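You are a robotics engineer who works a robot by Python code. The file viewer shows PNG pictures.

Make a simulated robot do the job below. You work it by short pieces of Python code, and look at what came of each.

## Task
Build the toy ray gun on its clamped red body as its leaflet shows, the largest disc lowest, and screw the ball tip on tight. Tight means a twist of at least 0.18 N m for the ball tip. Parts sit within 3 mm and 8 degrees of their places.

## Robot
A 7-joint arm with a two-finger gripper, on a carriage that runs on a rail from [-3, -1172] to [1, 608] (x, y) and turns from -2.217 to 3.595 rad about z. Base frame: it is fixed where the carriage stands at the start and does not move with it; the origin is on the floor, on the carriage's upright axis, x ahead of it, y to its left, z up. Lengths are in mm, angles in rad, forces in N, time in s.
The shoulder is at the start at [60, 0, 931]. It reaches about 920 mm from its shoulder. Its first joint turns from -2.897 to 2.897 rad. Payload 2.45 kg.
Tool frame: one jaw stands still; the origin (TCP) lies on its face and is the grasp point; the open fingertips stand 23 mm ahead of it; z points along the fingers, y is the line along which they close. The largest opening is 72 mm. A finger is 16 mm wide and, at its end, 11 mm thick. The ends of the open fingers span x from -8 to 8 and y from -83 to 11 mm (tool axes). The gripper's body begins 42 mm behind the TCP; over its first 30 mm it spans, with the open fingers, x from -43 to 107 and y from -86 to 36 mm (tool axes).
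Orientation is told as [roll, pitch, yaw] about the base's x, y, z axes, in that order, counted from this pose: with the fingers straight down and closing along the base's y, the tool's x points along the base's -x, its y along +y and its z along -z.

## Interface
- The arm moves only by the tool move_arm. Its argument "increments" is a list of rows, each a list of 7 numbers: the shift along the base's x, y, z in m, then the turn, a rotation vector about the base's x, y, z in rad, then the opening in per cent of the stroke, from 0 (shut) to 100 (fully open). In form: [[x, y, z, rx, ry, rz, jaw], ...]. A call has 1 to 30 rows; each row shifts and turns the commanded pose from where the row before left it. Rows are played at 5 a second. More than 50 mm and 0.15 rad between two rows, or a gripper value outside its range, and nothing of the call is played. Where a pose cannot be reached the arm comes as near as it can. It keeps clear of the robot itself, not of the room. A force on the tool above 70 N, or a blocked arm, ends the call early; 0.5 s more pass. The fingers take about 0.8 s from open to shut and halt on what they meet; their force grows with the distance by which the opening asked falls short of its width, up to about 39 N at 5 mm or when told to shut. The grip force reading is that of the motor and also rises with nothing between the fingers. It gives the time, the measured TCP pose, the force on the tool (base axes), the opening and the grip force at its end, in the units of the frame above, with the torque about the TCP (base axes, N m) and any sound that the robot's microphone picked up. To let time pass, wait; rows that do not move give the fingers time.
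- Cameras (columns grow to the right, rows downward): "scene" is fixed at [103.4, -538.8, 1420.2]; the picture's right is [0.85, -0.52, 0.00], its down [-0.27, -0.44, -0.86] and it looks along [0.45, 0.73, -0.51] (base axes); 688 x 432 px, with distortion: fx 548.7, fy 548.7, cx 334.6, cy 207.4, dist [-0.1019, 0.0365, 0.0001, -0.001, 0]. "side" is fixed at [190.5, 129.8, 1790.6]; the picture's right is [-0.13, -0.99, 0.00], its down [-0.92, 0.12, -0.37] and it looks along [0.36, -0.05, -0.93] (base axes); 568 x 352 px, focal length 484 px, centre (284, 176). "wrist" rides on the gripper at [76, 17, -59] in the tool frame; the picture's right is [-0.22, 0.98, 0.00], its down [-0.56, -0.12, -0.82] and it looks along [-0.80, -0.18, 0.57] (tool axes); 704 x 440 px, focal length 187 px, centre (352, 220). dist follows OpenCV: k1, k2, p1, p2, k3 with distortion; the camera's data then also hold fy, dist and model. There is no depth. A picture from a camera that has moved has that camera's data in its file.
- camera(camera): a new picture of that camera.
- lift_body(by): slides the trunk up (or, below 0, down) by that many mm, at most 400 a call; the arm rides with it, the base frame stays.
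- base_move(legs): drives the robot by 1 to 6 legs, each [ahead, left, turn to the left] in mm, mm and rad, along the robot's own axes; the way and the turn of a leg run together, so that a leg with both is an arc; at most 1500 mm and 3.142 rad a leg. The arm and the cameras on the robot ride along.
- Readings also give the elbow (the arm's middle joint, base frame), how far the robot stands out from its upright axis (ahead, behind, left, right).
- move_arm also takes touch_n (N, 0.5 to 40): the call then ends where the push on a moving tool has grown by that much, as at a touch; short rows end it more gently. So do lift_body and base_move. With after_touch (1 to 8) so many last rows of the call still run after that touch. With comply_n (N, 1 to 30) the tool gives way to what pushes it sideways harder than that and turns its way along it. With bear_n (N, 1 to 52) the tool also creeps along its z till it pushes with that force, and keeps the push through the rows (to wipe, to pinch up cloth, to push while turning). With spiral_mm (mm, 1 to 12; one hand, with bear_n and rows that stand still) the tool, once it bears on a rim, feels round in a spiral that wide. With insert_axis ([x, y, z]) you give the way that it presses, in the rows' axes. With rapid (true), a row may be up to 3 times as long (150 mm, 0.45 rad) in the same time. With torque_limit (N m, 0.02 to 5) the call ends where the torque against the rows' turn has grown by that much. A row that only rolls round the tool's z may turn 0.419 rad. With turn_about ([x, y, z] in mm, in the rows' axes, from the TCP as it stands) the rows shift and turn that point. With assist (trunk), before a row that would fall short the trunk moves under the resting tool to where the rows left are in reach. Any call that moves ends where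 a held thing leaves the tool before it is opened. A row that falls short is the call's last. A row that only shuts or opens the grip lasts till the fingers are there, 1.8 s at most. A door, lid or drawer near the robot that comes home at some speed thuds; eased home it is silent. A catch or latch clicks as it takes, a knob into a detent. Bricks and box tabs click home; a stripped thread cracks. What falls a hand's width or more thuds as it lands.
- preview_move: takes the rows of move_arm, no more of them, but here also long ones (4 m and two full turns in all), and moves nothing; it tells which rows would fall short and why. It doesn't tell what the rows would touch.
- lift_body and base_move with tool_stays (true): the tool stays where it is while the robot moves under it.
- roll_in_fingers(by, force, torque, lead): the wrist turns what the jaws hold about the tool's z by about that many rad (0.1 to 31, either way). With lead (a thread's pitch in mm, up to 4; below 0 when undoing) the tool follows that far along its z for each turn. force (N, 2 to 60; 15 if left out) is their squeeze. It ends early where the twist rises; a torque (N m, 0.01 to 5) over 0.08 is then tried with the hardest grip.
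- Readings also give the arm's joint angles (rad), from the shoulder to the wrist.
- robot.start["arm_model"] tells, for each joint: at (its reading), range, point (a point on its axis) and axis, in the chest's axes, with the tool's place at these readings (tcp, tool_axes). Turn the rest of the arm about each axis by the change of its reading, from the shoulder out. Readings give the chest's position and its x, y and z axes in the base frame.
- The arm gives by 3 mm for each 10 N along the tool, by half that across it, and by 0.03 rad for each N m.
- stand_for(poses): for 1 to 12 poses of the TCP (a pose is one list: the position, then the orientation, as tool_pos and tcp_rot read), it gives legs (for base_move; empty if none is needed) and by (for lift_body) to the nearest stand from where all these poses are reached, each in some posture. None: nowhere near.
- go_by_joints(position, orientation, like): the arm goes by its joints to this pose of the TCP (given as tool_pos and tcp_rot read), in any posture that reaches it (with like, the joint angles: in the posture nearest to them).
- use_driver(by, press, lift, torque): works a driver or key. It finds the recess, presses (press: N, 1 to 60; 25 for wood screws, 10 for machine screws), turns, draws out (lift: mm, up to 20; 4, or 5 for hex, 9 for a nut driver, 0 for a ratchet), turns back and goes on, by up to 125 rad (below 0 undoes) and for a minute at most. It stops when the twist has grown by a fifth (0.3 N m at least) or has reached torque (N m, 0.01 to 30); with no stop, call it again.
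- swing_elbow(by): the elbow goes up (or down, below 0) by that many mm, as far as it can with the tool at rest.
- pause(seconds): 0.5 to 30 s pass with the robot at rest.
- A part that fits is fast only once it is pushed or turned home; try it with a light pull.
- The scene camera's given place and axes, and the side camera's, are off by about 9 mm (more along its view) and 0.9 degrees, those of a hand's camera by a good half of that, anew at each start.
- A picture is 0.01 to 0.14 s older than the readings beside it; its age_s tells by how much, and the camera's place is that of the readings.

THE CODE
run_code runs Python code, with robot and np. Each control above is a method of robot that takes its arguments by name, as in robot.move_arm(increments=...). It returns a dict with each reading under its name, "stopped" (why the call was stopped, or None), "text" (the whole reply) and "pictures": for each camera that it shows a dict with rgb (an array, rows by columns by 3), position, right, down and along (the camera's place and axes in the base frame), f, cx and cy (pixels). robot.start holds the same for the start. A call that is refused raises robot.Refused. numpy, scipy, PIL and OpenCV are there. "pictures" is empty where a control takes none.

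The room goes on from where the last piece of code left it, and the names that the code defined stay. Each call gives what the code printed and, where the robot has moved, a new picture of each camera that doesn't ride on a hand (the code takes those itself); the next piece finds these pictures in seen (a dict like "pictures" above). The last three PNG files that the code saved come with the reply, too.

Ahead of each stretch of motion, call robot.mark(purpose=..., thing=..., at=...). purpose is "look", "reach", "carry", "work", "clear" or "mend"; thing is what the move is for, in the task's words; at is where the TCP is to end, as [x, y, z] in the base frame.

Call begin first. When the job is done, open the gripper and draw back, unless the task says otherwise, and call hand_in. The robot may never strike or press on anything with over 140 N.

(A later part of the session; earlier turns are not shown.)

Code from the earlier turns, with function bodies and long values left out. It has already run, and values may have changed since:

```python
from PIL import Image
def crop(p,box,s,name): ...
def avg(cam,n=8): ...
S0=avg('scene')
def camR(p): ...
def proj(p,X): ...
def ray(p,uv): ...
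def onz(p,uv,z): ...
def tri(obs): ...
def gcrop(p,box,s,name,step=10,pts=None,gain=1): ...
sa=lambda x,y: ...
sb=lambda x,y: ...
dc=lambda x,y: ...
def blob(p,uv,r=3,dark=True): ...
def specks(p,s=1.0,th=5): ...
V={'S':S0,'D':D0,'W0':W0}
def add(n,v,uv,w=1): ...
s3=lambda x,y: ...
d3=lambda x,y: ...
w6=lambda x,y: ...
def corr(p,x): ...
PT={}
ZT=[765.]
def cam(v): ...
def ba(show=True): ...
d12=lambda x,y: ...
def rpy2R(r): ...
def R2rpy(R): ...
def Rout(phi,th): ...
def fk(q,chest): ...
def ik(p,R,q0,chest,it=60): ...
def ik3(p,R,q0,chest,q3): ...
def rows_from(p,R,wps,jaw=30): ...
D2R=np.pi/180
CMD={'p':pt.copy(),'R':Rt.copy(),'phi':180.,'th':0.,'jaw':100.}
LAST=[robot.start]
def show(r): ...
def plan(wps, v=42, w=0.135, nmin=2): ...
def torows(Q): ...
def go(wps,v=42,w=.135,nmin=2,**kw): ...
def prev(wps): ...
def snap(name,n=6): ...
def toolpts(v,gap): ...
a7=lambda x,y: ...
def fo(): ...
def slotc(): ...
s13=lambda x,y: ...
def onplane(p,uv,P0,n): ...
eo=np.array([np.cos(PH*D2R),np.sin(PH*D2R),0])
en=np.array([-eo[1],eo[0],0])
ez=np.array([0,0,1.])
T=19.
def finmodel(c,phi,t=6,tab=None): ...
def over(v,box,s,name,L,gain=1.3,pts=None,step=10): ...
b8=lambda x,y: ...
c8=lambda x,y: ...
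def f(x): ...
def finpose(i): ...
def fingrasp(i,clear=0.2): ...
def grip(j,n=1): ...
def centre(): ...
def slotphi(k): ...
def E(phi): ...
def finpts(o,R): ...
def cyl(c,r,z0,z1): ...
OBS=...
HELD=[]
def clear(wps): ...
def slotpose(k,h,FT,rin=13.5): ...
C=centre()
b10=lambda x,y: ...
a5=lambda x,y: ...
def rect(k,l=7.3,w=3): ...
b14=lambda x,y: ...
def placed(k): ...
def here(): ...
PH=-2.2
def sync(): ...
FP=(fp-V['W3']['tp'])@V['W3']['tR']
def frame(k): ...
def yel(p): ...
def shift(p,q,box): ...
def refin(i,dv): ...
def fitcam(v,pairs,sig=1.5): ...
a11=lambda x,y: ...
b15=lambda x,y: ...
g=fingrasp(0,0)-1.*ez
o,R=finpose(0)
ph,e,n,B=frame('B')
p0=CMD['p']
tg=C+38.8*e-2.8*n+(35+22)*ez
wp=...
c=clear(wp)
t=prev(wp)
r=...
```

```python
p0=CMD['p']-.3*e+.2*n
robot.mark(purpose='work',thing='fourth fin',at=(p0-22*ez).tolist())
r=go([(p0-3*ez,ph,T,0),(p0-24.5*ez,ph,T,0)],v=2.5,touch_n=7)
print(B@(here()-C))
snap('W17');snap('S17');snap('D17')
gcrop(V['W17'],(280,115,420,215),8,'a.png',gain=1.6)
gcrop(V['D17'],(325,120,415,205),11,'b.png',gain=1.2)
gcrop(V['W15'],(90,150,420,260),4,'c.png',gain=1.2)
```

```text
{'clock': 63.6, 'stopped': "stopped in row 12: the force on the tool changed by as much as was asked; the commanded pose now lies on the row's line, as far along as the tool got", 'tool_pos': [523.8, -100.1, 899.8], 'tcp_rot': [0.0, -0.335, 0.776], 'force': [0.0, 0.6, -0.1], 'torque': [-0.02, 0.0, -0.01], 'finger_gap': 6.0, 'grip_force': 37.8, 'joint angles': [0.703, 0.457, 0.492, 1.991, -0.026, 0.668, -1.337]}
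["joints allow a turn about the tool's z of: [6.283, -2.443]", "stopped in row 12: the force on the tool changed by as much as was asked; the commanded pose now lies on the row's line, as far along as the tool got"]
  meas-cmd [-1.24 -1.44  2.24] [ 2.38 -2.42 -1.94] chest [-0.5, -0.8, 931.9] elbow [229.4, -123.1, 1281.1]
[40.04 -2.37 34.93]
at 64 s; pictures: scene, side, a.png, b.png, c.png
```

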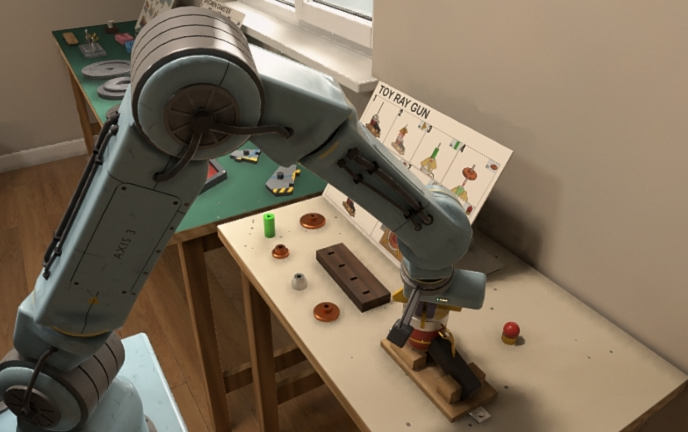

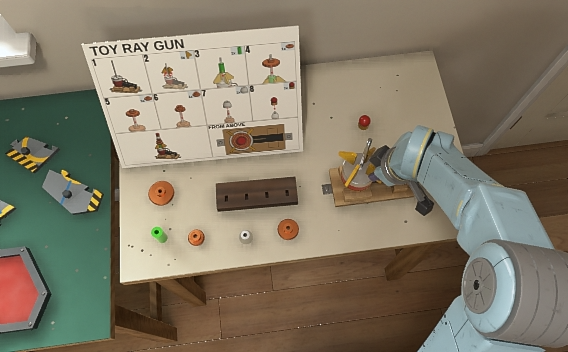

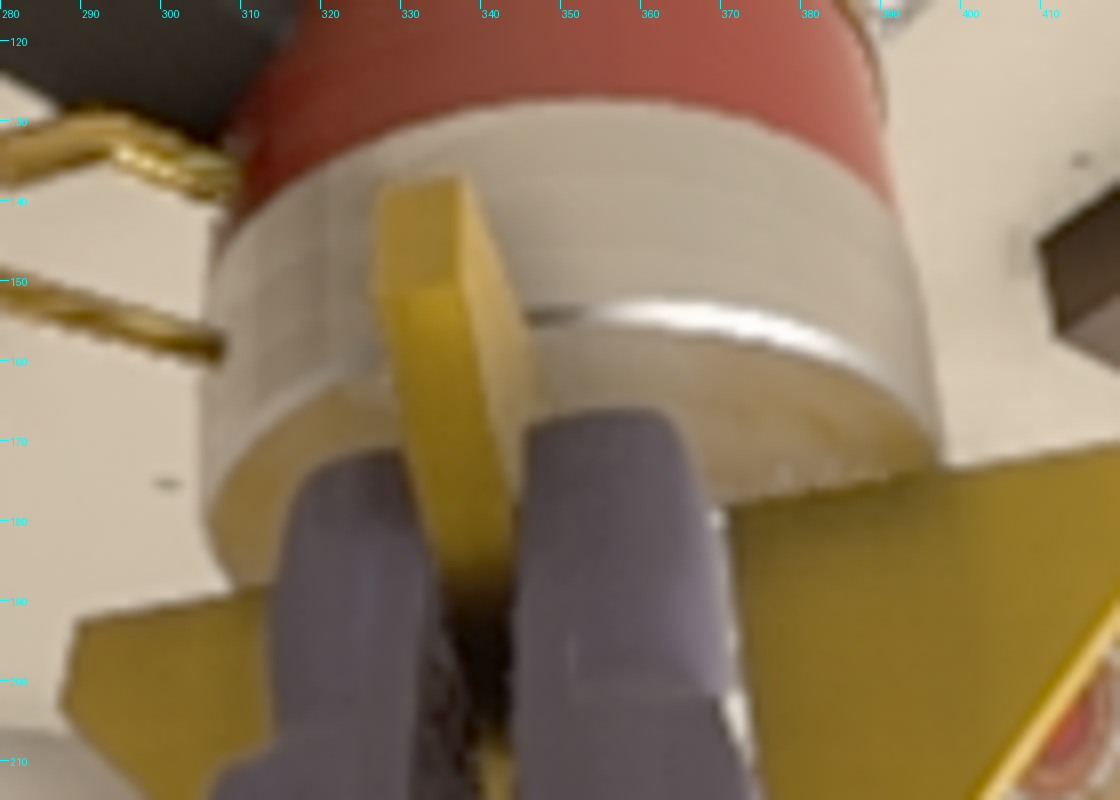

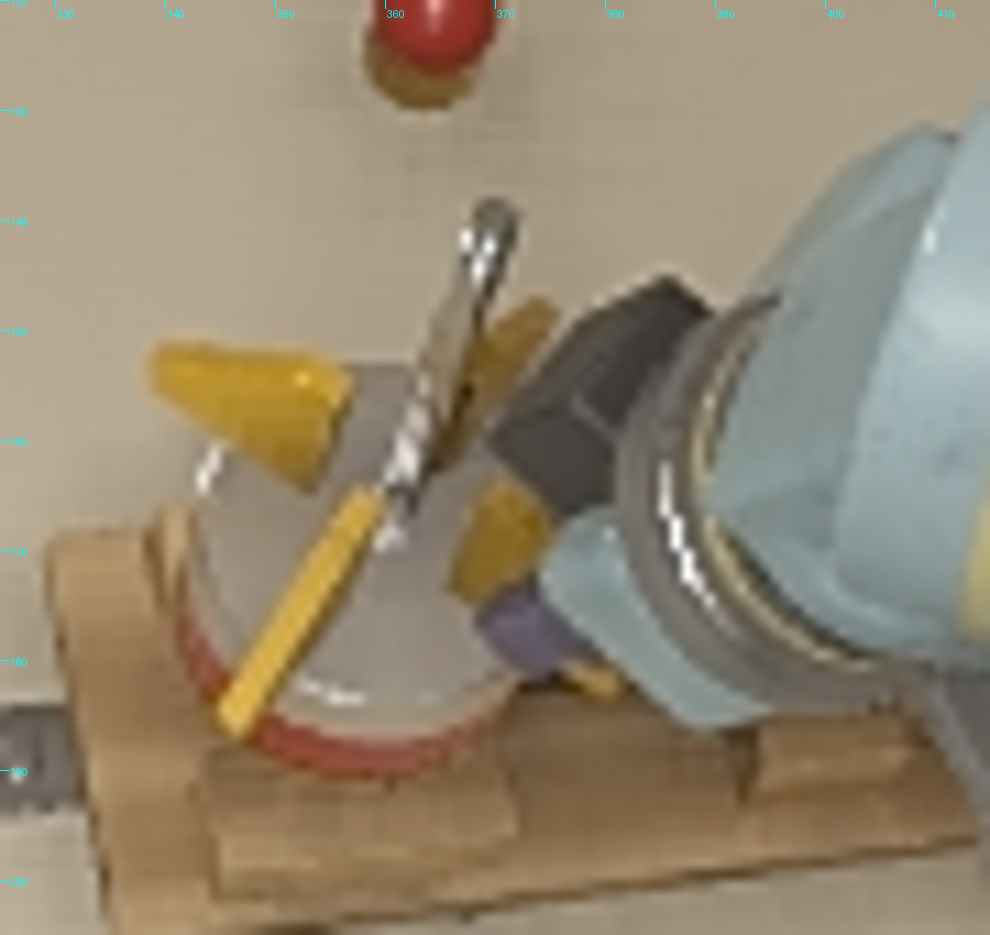

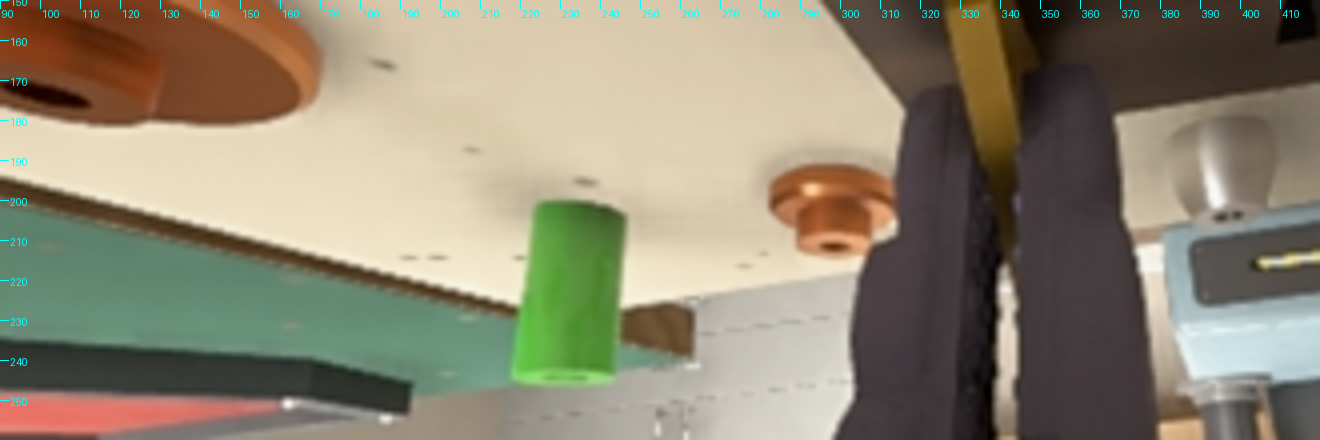

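```python
def circ(c,r,z,n=36):
    P=[np.array([c[0]+r*np.cos(a),c[1]+r*np.sin(a),z]) for a in np.linspace(0,2*np.pi,n+1)];return list(zip(P[:-1],P[1:]))
zt=ZT[0]
for k in('green','big','mid','small','cone','ball','rod'):print(k,PT[k],PT[k][2]-zt)
PROF={'green':[(11,0),(11,47)],'big':[(27,0),(27,7),(10,7),(10,18)],'mid':[(22,0),(22,7),(10,7),(10,18)],'small':[(17,0),(17,7),(10,7),(10,18)],'cone':[(14,0),(14,6),(9,22)],'ball':[(13,0),(13,10),(13,22)]}
def model(k,c=None,z=None):
    c=PT[k] if c is None else c;z=zt if z is None else z
    return sum([circ(c,r,z+h) for r,h in PROF[k]],[])
L=sum([model(k) for k in PROF],[])
i1=over('W15',(205,170,425,255),6,None,model('green')+model('small')+model('cone'));i2=gcrop(V['W15'],(205,170,425,255),6,None)
def stack(ims,name,horiz=False):
    if horiz:
        im=Image.new('RGB',(sum(i.width for i in ims),max(i.height for i in ims)));x=0
        for i in ims:im.paste(i,(x,0));x+=i.width
    else:
        im=Image.new('RGB',(max(i.width for i in ims),sum(i.height for i in ims)));y=0
        for i in ims:im.paste(i,(0,y));y+=i.height
    if name:im.save(name)
    return im
stack([i1,i2],'a.png')
over('S',(255,200,345,330),9,'b.png',L)
stack([stack([over('S',(495,315,530,350),16,None,L),gcrop(S0,(495,315,530,350),16,None,gain=1.4)],None,True),stack([gcrop(V['W13'],(392,145,427,180),16,None),gcrop(V['W1'],(600,52,670,122),8,None,gain=1.4)],None,True)],'c.png')
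```

```text
green [494.   364.31 807.51] 47.32370090678921
big [596.27 359.79 777.97] 17.787036947723436
mid [473.03  88.28 778.3 ] 18.117381739496977
small [482.72 289.15 778.2 ] 18.01664299617198
cone [468.65 182.01 782.17] 21.985591774069007
ball [ 703.77 -126.08  782.09] 21.899657735382675
rod [554.27 -73.49 998.06] 237.868354092225
at 64 s; pictures: a.png, b.png, c.png
```

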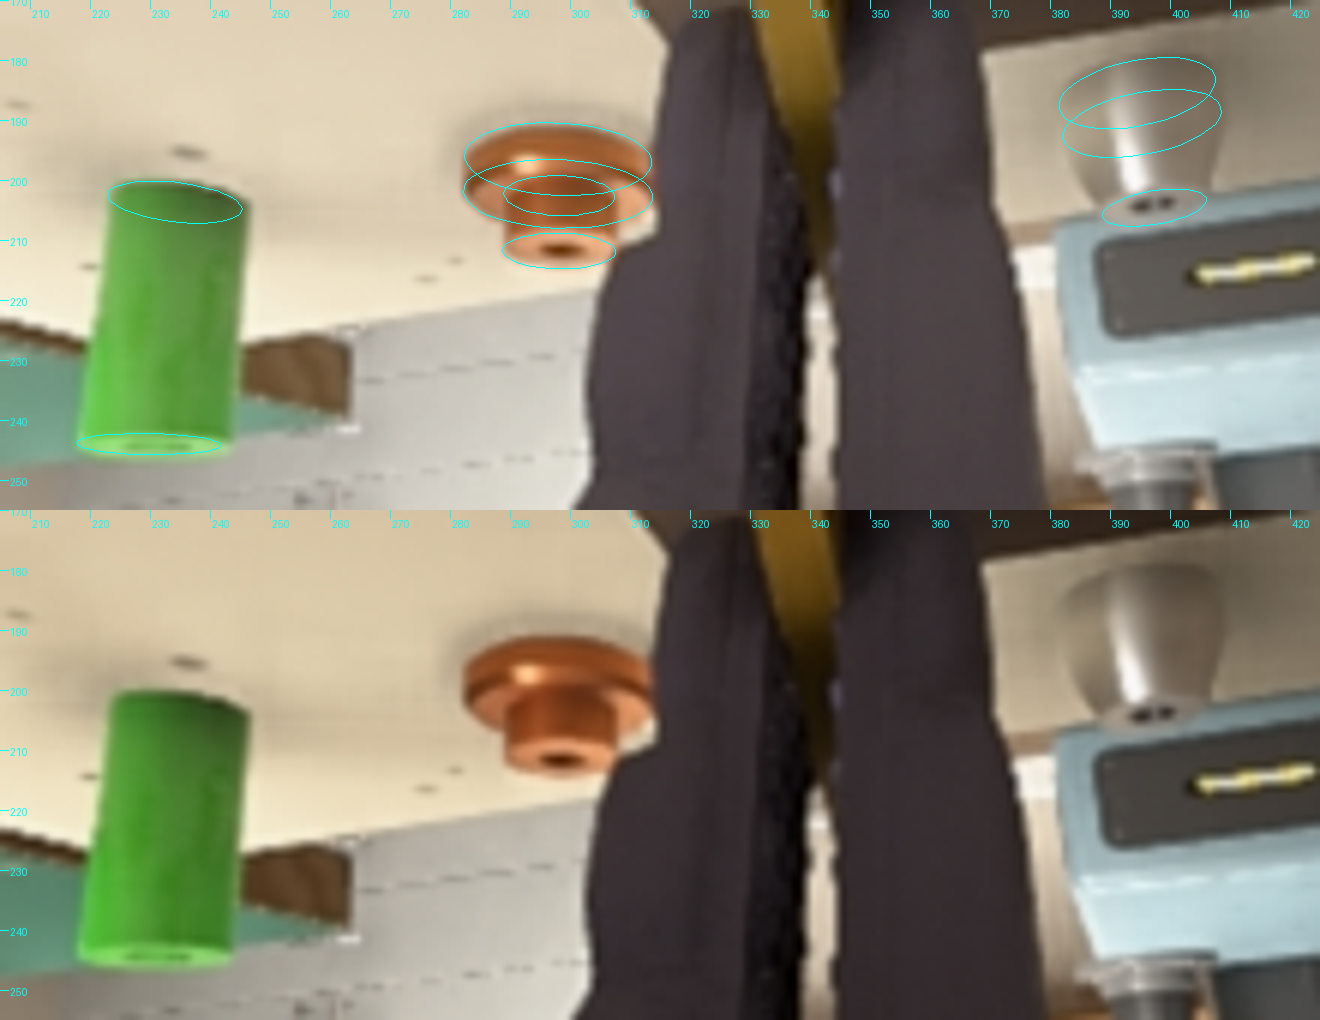

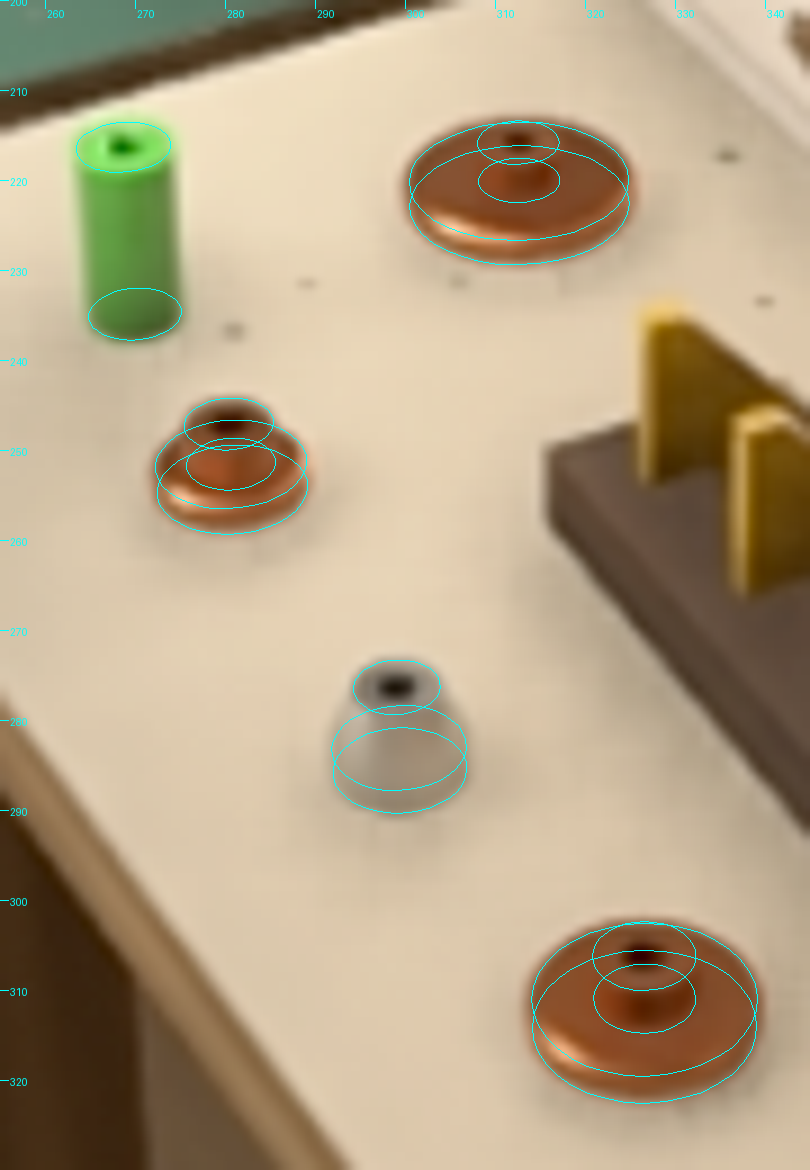

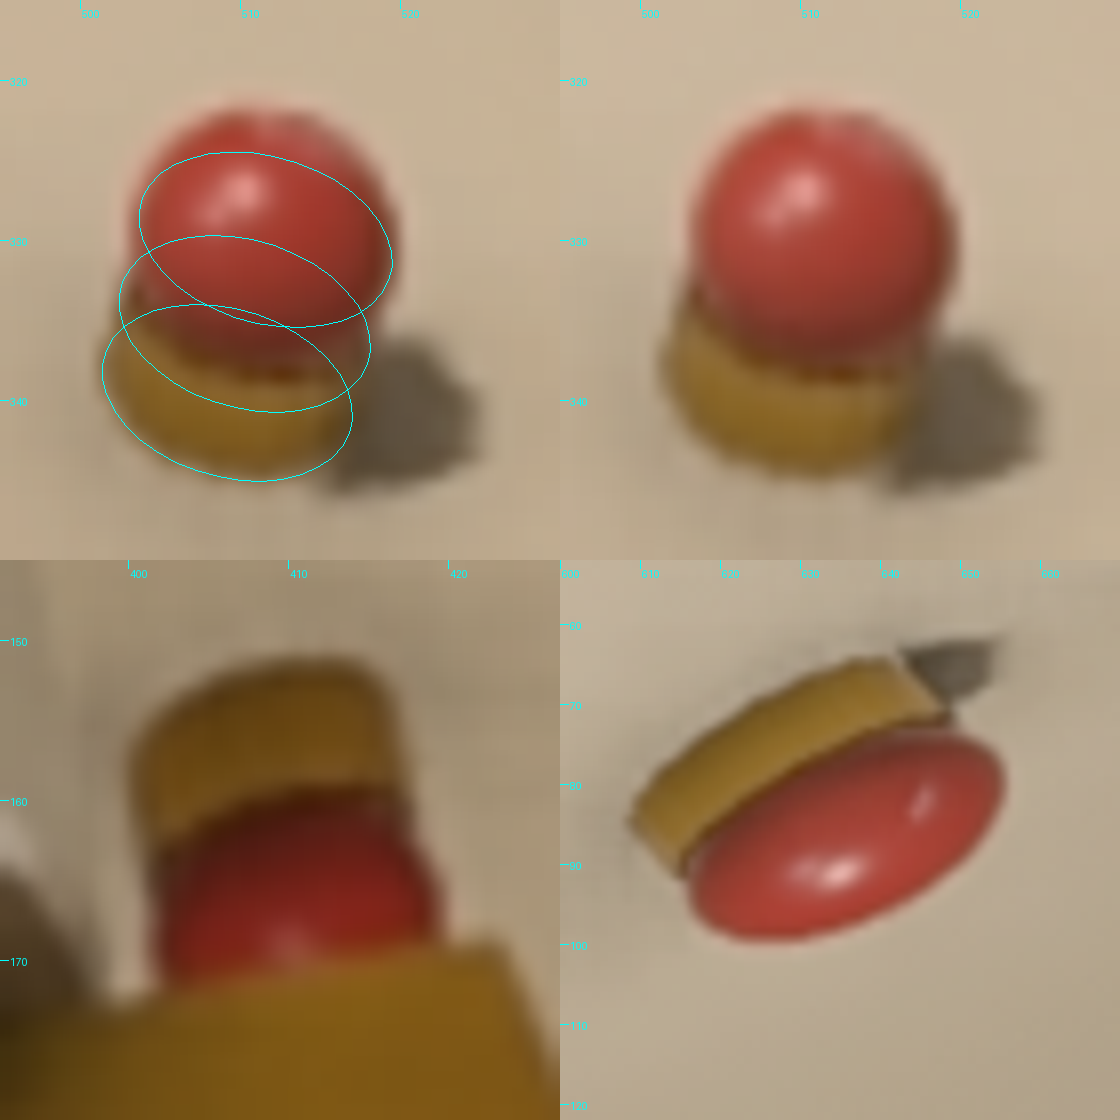

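```python
HELD.clear();placed('B');PROF['green']=[(11.75,0),(11.75,47.3)]
for k in('big','mid','small'):OBS[k]=np.vstack([cyl(PT[k],PROF[k][0][0],zt,zt+7),cyl(PT[k],10,zt+7,zt+18)])
OBS['cone']=cyl(PT['cone'],14,zt,zt+22)
OBS['table']=np.array([[x,y,zt] for x in np.arange(405,860,10.) for y in np.arange(-340,460,10.)])
OBS['rack']=np.array([[x,y,782] for x in np.arange(527,596,6.) for y in np.arange(55,240,6.)])
print('green table',tri([(cam('S'),(164,237)),(cam('W0'),(407.5,21))]))
def tcp_for(G,phi,th,rad,gz=15):return np.array(G,float)-Rout(phi*D2R,th*D2R)@[0,-rad,gz]
G=PT['green']-5*ez+[0,-.3,0];g=tcp_for(G,145,45,11.75);Rg=Rout(145*D2R,45*D2R)
p0=CMD['p'];CMD['jaw']=22
wp=[(p0-2*n+3*e+11*ez,ph,T,24),(p0-2*n+16*e+46*ez,ph,T,28),((478,10,950),200,22,45),((465,270,900),160,38,56),(g-45*Rg[:,2]+6*Rg[:,1]+8*ez,145,45,56)]
w2=[(g+4*Rg[:,1],145,45,56),(g,145,45,56)]
top=tcp_for([C[0],C[1],998+47.3-5+8],90,45,11.75);low=tcp_for([C[0],C[1],C[2]+47.3-5+9],90,45,11.75)
w3=[(g+50*ez,145,45,33),((520,120,1050),110,45,33),(top+10*ez,90,45,33),(low,90,45,33)]
clear(wp);print(prev(wp+w2+w3));ob=OBS.pop('green');fb=OBS.pop('finB');clear(wp+w2+w3);OBS['green']=ob;OBS['finB']=fb
q=np.array(LAST[0]['joint angles'])
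for i,Q in enumerate(plan(wp+w2+w3,v=20)):
    q,er=ik(Q[:3],Rout(Q[3]*D2R,Q[4]*D2R),q,(0,0,931))
    if i%5==0:print(Q[:5].round(),q,round(er,3))
```

```text
green table (array([297.09, 477.65, 757.16]), [array([ 0.9, -0.4]), array([ 0.1, -1.8])])
{'rod': (10.7, 'block', '1/75'), 'body': (14.3, 'ff', '1/75'), 'green': (31.8, 'ff', '72/75'), 'finC': (22.1, 'mf', '1/75'), 'finA': (22.1, 'ff', '1/75'), 'finB': (0.0, 'ff', '1/75')}
every row is in reach
{'rod': (6.6, 'block', '173/173'), 'body': (14.3, 'ff', '1/173'), 'finC': (3.2, 'ff', '173/173'), 'finD': (2.1, 'ff', '173/173'), 'finA': (2.2, 'mf', '173/173'), 'small': (35.3, 'mf', '82/173'), 'table': (16.6, 'cam', '81/173')}
[ 522. -100.  906.  225.   19.] [ 0.71  0.44  0.49  1.99 -0.03  0.69 -1.35] 0.0
[492. -64. 949. 215.  20.] [ 0.68  0.27  0.5   2.1   0.06  0.67 -1.17] 0.0
[476.  33. 949. 196.  23.] [ 0.3   0.16  0.37  2.24 -0.03  0.42 -0.39] 0.0
[469. 130. 935. 180.  29.] [-0.47  0.19 -0.09  2.27 -0.74  0.31  0.91] 0.0
[465. 226. 912. 166.  35.] [-0.98  0.36 -0.35  2.17 -1.14  0.49  1.69] 0.0
[465. 322. 888. 154.  41.] [-1.14  0.58 -0.33  1.91 -1.08  0.8   1.82] 0.0
[472. 402. 847. 145.  45.] [-1.2   0.82 -0.32  1.6  -1.01  1.07  1.81] 0.0
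[492. 380. 861. 145.  45.] [-1.16  0.79 -0.33  1.62 -1.02  1.03  1.78] 0.0
[496. 334. 945. 138.  45.] [-1.14  0.63 -0.38  1.64 -1.01  1.19  1.63] 0.0
[ 504.  253. 1001.  127.   45.] [-1.09  0.51 -0.45  1.68 -1.02  1.32  1.56] 0.0
[ 514.  163. 1039.  115.   45.] [-1.01  0.42 -0.54  1.71 -1.02  1.41  1.5 ] 0.0
[ 531.   68. 1057.  104.   45.] [-0.87  0.4  -0.62  1.7  -1.01  1.44  1.44] 0.0
[ 556.  -27. 1066.   94.   45.] [-0.68  0.45 -0.68  1.61 -0.95  1.43  1.35] 0.0
[ 566.  -63. 1007.   90.   45.] [-0.59  0.54 -0.67  1.67 -0.88  1.28  1.47] 0.0
[566. -63. 927.  90.  45.] [-0.56  0.65 -0.63  1.77 -0.83  1.08  1.66] 0.0
at 64 s; pictures: scene, side
```

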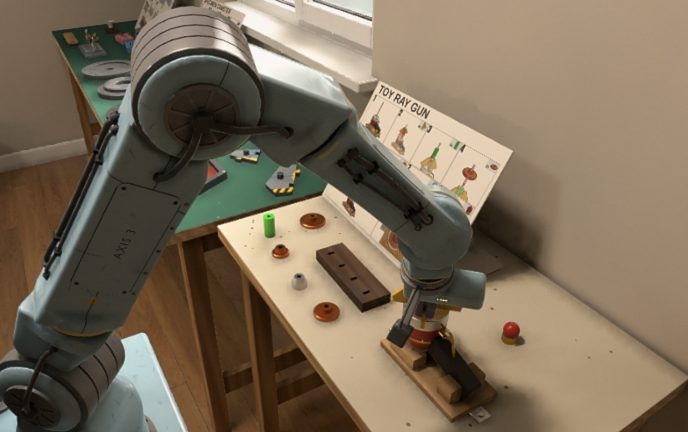

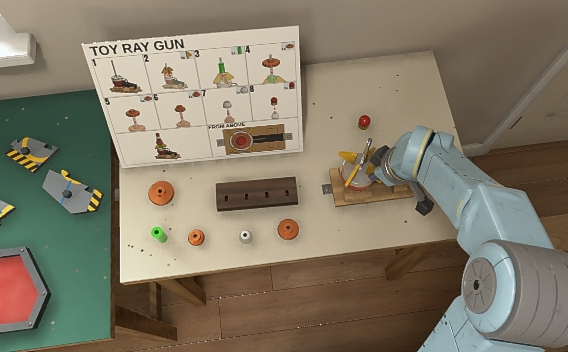

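```python
PG=140
g=tcp_for(G,PG,45,11.75);Rg=Rout(PG*D2R,45*D2R)
wp=[(p0-2*n+3*e+11*ez,ph,T,24),(p0-2*n+16*e+46*ez,ph,T,28),((478,20,950),190,13,45),((465,270,900),148,30,56),(g-45*Rg[:,2]+6*Rg[:,1]+8*ez,PG,45,56)]
t=prev(wp);print(t);assert t.startswith('every')
robot.mark(purpose='clear',thing='fourth fin',at=wp[1][0].tolist())
grip(22);r=go(wp[:2],v=20)
assert clear(wp[2:])>8
robot.mark(purpose='reach',thing='green tube',at=g.tolist())
r=go(wp[2:],v=36)
snap('W18');snap('S18');snap('D18')
over('W18',(250,110,430,290),6,'a.png',model('green'),gain=1.2,pts=list(PT.values()))
gcrop(V['S18'],(380,220,480,345),8,'b.png',gain=1.3)
```

```text
every row is in reach
{'clock': 64.2, 'stopped': None, 'tool_pos': [523.8, -100.0, 899.8], 'tcp_rot': [0.0, -0.335, 0.776], 'force': [-0.3, 0.9, -0.9], 'torque': [-0.04, -0.02, 0.01], 'finger_gap': 16.1, 'grip_force': 0.1, 'joint angles': [0.703, 0.457, 0.492, 1.991, -0.026, 0.668, -1.337]}
['mean force: [0.45, 0.05, 0.09]', "joints allow a turn about the tool's z of: [6.283, -2.443]"]
  meas-cmd [0.  0.1 0. ] [ 2.38 -2.42 -1.94] chest [-0.5, -0.8, 932.0] elbow [229.4, -123.1, 1281.1]
{'clock': 65.7, 'stopped': None, 'tool_pos': [511.7, -109.8, 946.9], 'tcp_rot': [-0.002, -0.334, 0.775], 'force': [0.5, -0.6, 0.0], 'torque': [0.01, -0.01, -0.02], 'finger_gap': 19.3, 'grip_force': 0.1, 'joint angles': [0.766, 0.365, 0.518, 1.963, -0.033, 0.813, -1.407]}
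["joints allow a turn about the tool's z of: [6.283, -2.443]"]
  meas-cmd [0.7 0.1 1.1] [ 0.32 -3.03 -3.59] chest [-0.5, -0.8, 932.0] elbow [199.5, -105.9, 1298.6]
{'rod': (15.7, 'block', '5/69'), 'finC': (36.8, 'mf', '5/69'), 'finA': (28.4, 'mf', '10/69'), 'green': (31.5, 'ff', '66/69'), 'finB': (20.9, 'mf', '6/69')}
{'clock': 69.7, 'stopped': None, 'tool_pos': [473.0, 407.2, 852.4], 'tcp_rot': [-0.002, -0.787, -0.696], 'force': [0.1, -0.1, -0.8], 'torque': [-0.01, 0.02, -0.01], 'finger_gap': 39.6, 'grip_force': 0.1, 'joint angles': [-1.08, 0.824, -0.131, 1.525, -1.154, 1.264, 1.831]}
["joints allow a turn about the tool's z of: [1.222, -4.887]"]
  meas-cmd [ 0.09  2.32 -0.54] [-2.11 -0.32  0.72] chest [-0.5, -1.0, 931.7] elbow [218.7, 283.3, 1179.6]
at 70 s; pictures: scene, side, a.png, b.png
```

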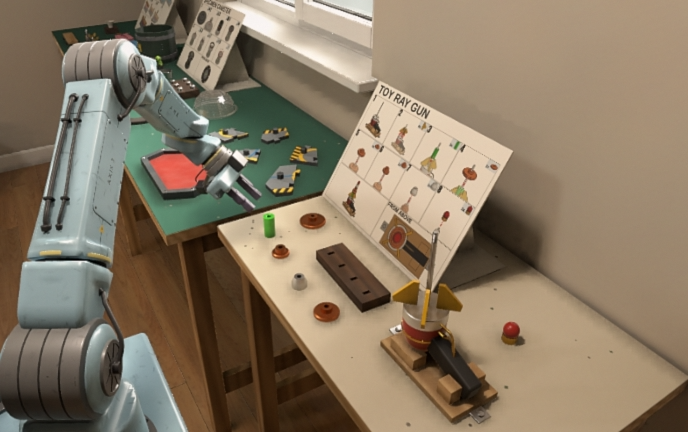

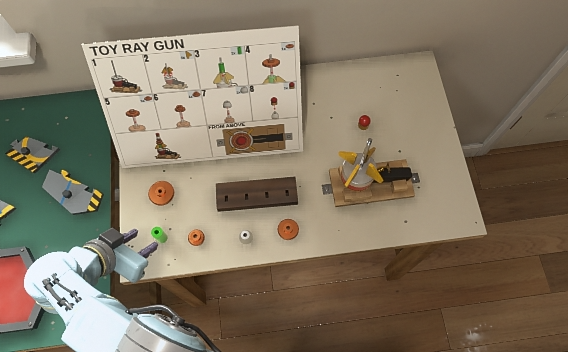

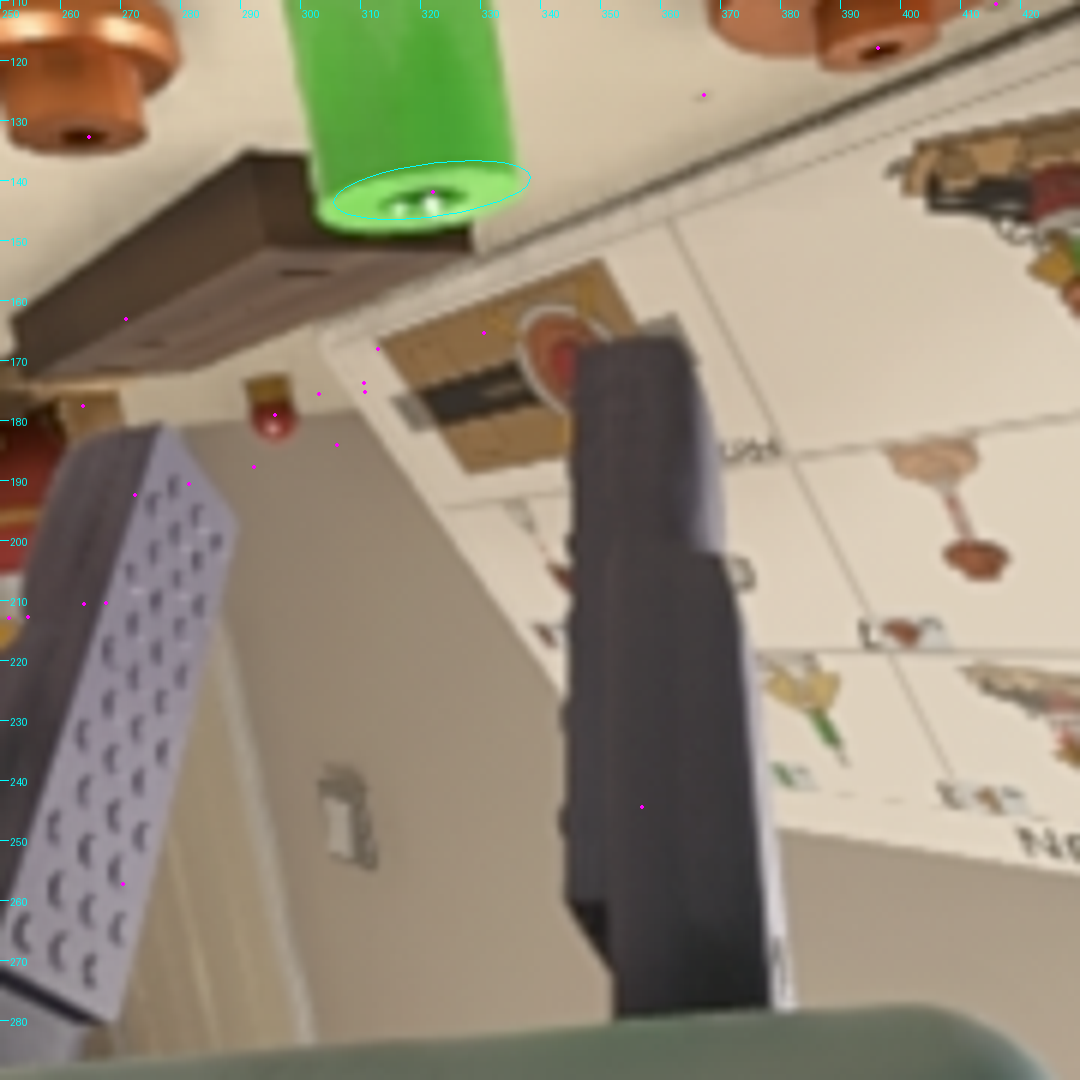

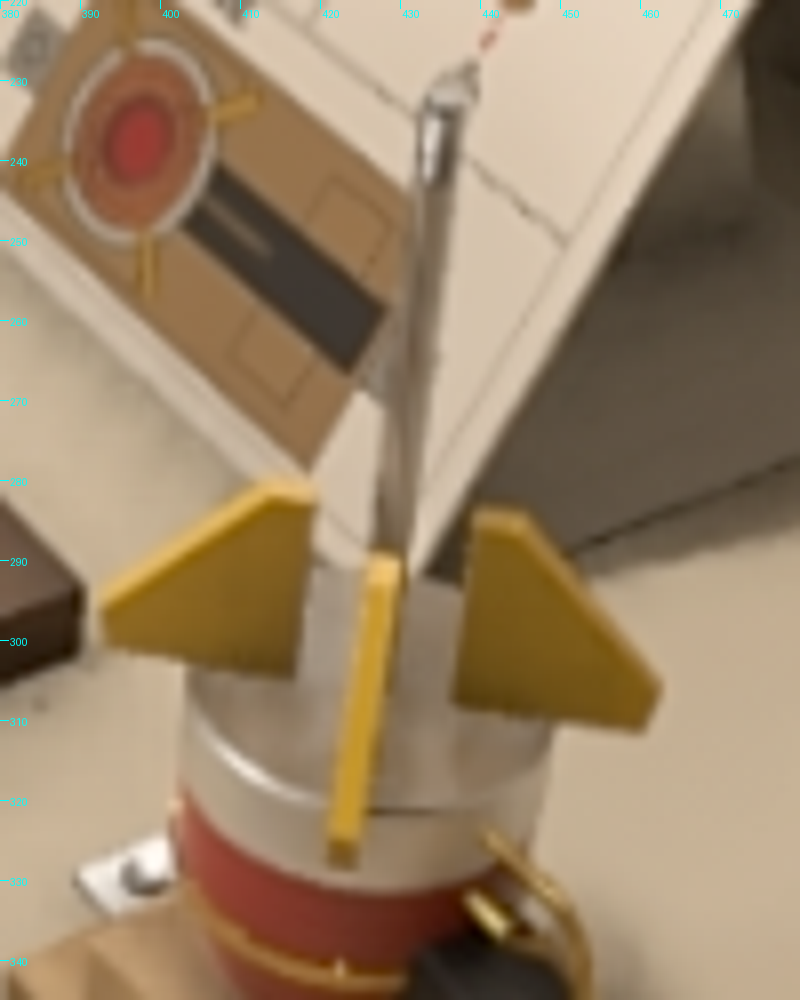

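```python
g2=g-3.0*Rg[:,1]+1.0*ez
r=go([(g2+4*Rg[:,1]-6*Rg[:,2],PG,45,52),(g2,PG,45,46)],v=12)
snap('W19');snap('S19');snap('D19')
W=V['W19'];print(W['tR'].T@(G-here()))
over('W19',(270,100,390,230),8,'a.png',model('green',W['tp']+W['tR']@[0,-11.75,15]),gain=1.2)
stack([gcrop(V['S19'],(245,190,290,245),12,None,gain=1.3),gcrop(V['D19'],(135,212,180,267),12,None,gain=1.1)],'b.png',True)
```

```text
{'clock': 71.3, 'stopped': None, 'tool_pos': [492.1, 377.0, 813.7], 'tcp_rot': [-0.002, -0.787, -0.696], 'force': [0.2, -0.3, -0.7], 'torque': [0.0, -0.01, 0.0], 'finger_gap': 33.0, 'grip_force': 0.0, 'joint angles': [-1.035, 0.864, -0.145, 1.59, -1.169, 1.133, 1.934]}
["joints allow a turn about the tool's z of: [2.967, -4.887]"]
  meas-cmd [ 0.6  -0.54 -0.42] [-2.11 -0.32  0.72] chest [-0.5, -0.8, 931.7] elbow [237.6, 284.5, 1165.4]
[ 1.36 -9.12 15.06]
at 71 s; pictures: scene, side, a.png, b.png
```

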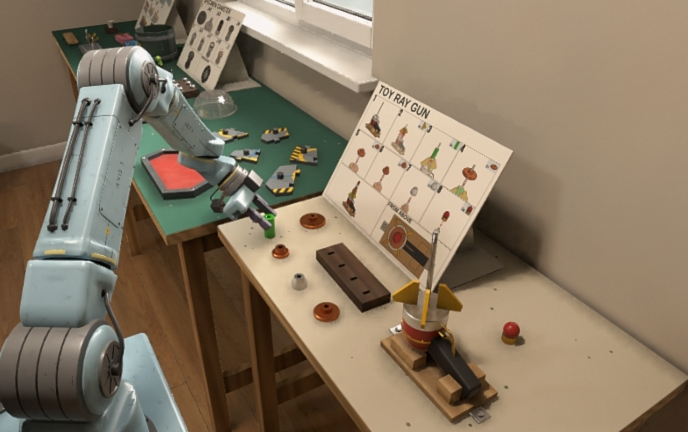

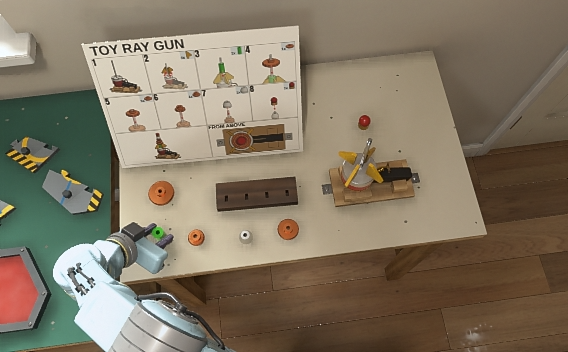

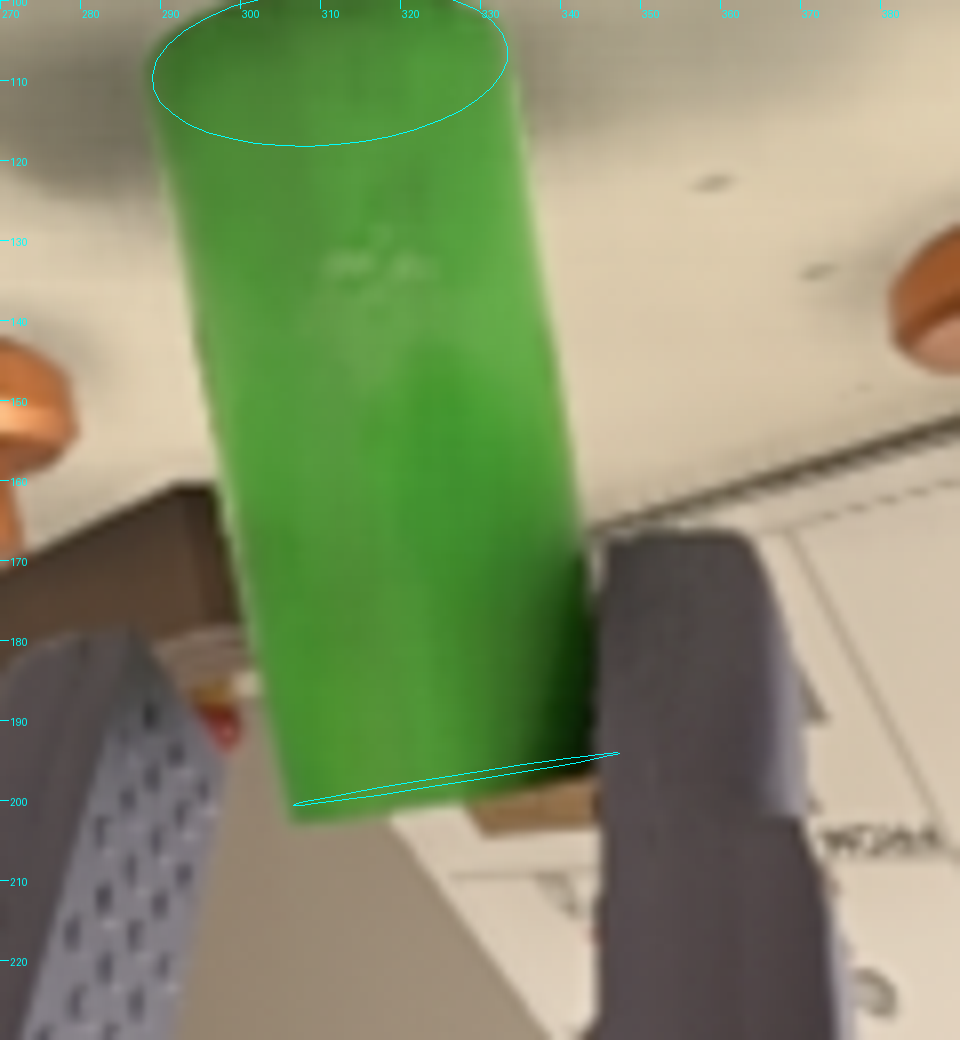

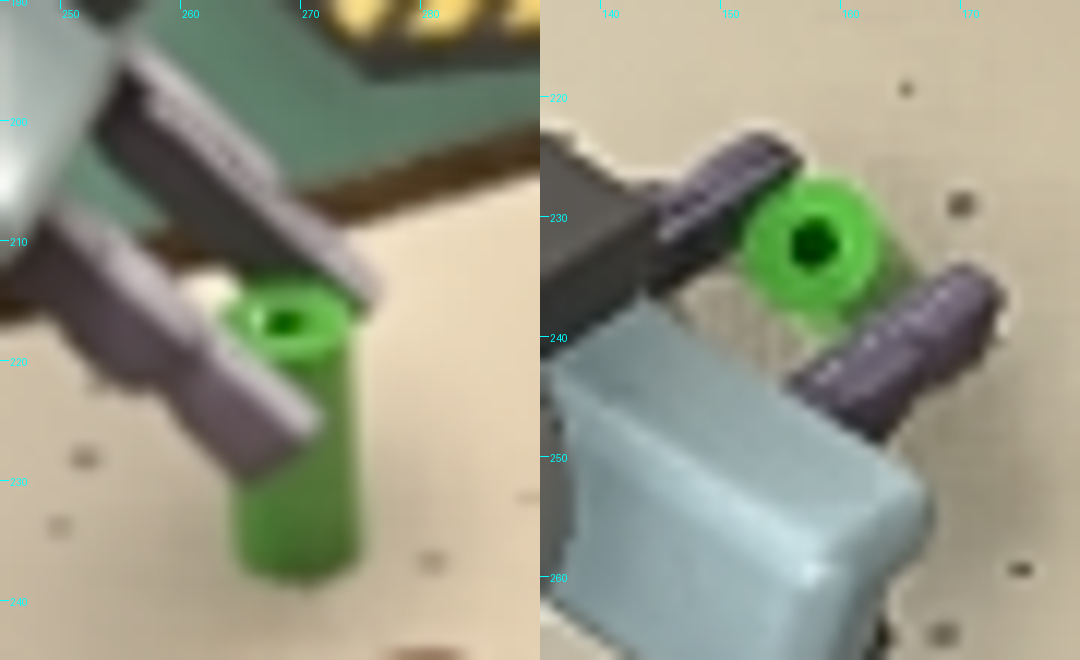

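```python
r=grip(0);gap=r['finger_gap'];assert 20<gap<25
snap('W20');W=V['W20']
OBS.pop('green');gc=W['tp']+W['tR']@[0,-11.75,15];HELD[:]=[((cyl(gc,11.75,zt,zt+47.3)-W['tp'])@W['tR'],23.5)]
sync();p0=CMD['p']
top=tcp_for([C[0],C[1],0],90,45,11.9);top[2]=1060
wp=[(p0+35*ez,PG,45,0),((515,210,1000),120,45,0),(top+[-4,45,16],93,45,0),(top,90,45,0)]
c=clear(wp[:]);t=prev(wp);print(t);assert t.startswith('every')
robot.mark(purpose='carry',thing='green tube',at=(top-133*ez).tolist())
r=go(wp,v=32)
snap('W21');snap('S21');snap('D21');W=V['W21']
print(here()-top)
def rodL():return circ(C,4,998,16)+[(C,np.r_[C[:2],1060])]
over('W21',(250,10,400,210),5.5,'a.png',rodL(),gain=1.2)
stack([over('S21',(410,190,460,260),12,None,rodL(),gain=1.3),gcrop(V['S21'],(410,190,460,260),12,None,gain=1.3)],'b.png',True)
gcrop(V['D21'],(340,100,400,170),14,'c.png',gain=1.1)
```

```text
{'clock': 72.1, 'stopped': None, 'tool_pos': [492.1, 377.0, 813.7], 'tcp_rot': [0.0, -0.787, -0.696], 'force': [0.2, 0.6, -0.2], 'torque': [-0.01, 0.01, 0.02], 'finger_gap': 22.9, 'grip_force': 39.4, 'joint angles': [-1.035, 0.864, -0.143, 1.59, -1.171, 1.133, 1.934]}
['mean force: [0.06, 0.1, -0.15]', "joints allow a turn about the tool's z of: [2.967, -4.887]"]
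  meas-cmd [ 0.6  -0.54 -0.42] [-1.03 -1.23  2.13] chest [-0.5, -0.8, 931.7] elbow [237.6, 284.5, 1165.4]
{'rod': (10.2, 'held', '72/73'), 'table': (3.3, 'held', '1/73')}
every row is in reach
{'clock': 76.6, 'stopped': None, 'tool_pos': [566.0, -63.6, 1060.0], 'tcp_rot': [-0.004, -0.783, -1.564], 'force': [0.5, -0.3, -0.8], 'torque': [0.02, -0.02, 0.02], 'finger_gap': 22.9, 'grip_force': 38.9, 'joint angles': [-0.485, 0.456, -0.517, 1.58, -1.025, 1.463, 1.382]}
["joints allow a turn about the tool's z of: [3.491, -4.363]"]
  meas-cmd [-0.19 -0.71  0.  ] [2.39 2.84 3.97] chest [-0.5, -0.7, 931.7] elbow [253.5, 80.5, 1280.8]
[ 0.47 -1.26  0.26]
at 77 s; pictures: scene, side, a.png, b.png, c.png
```

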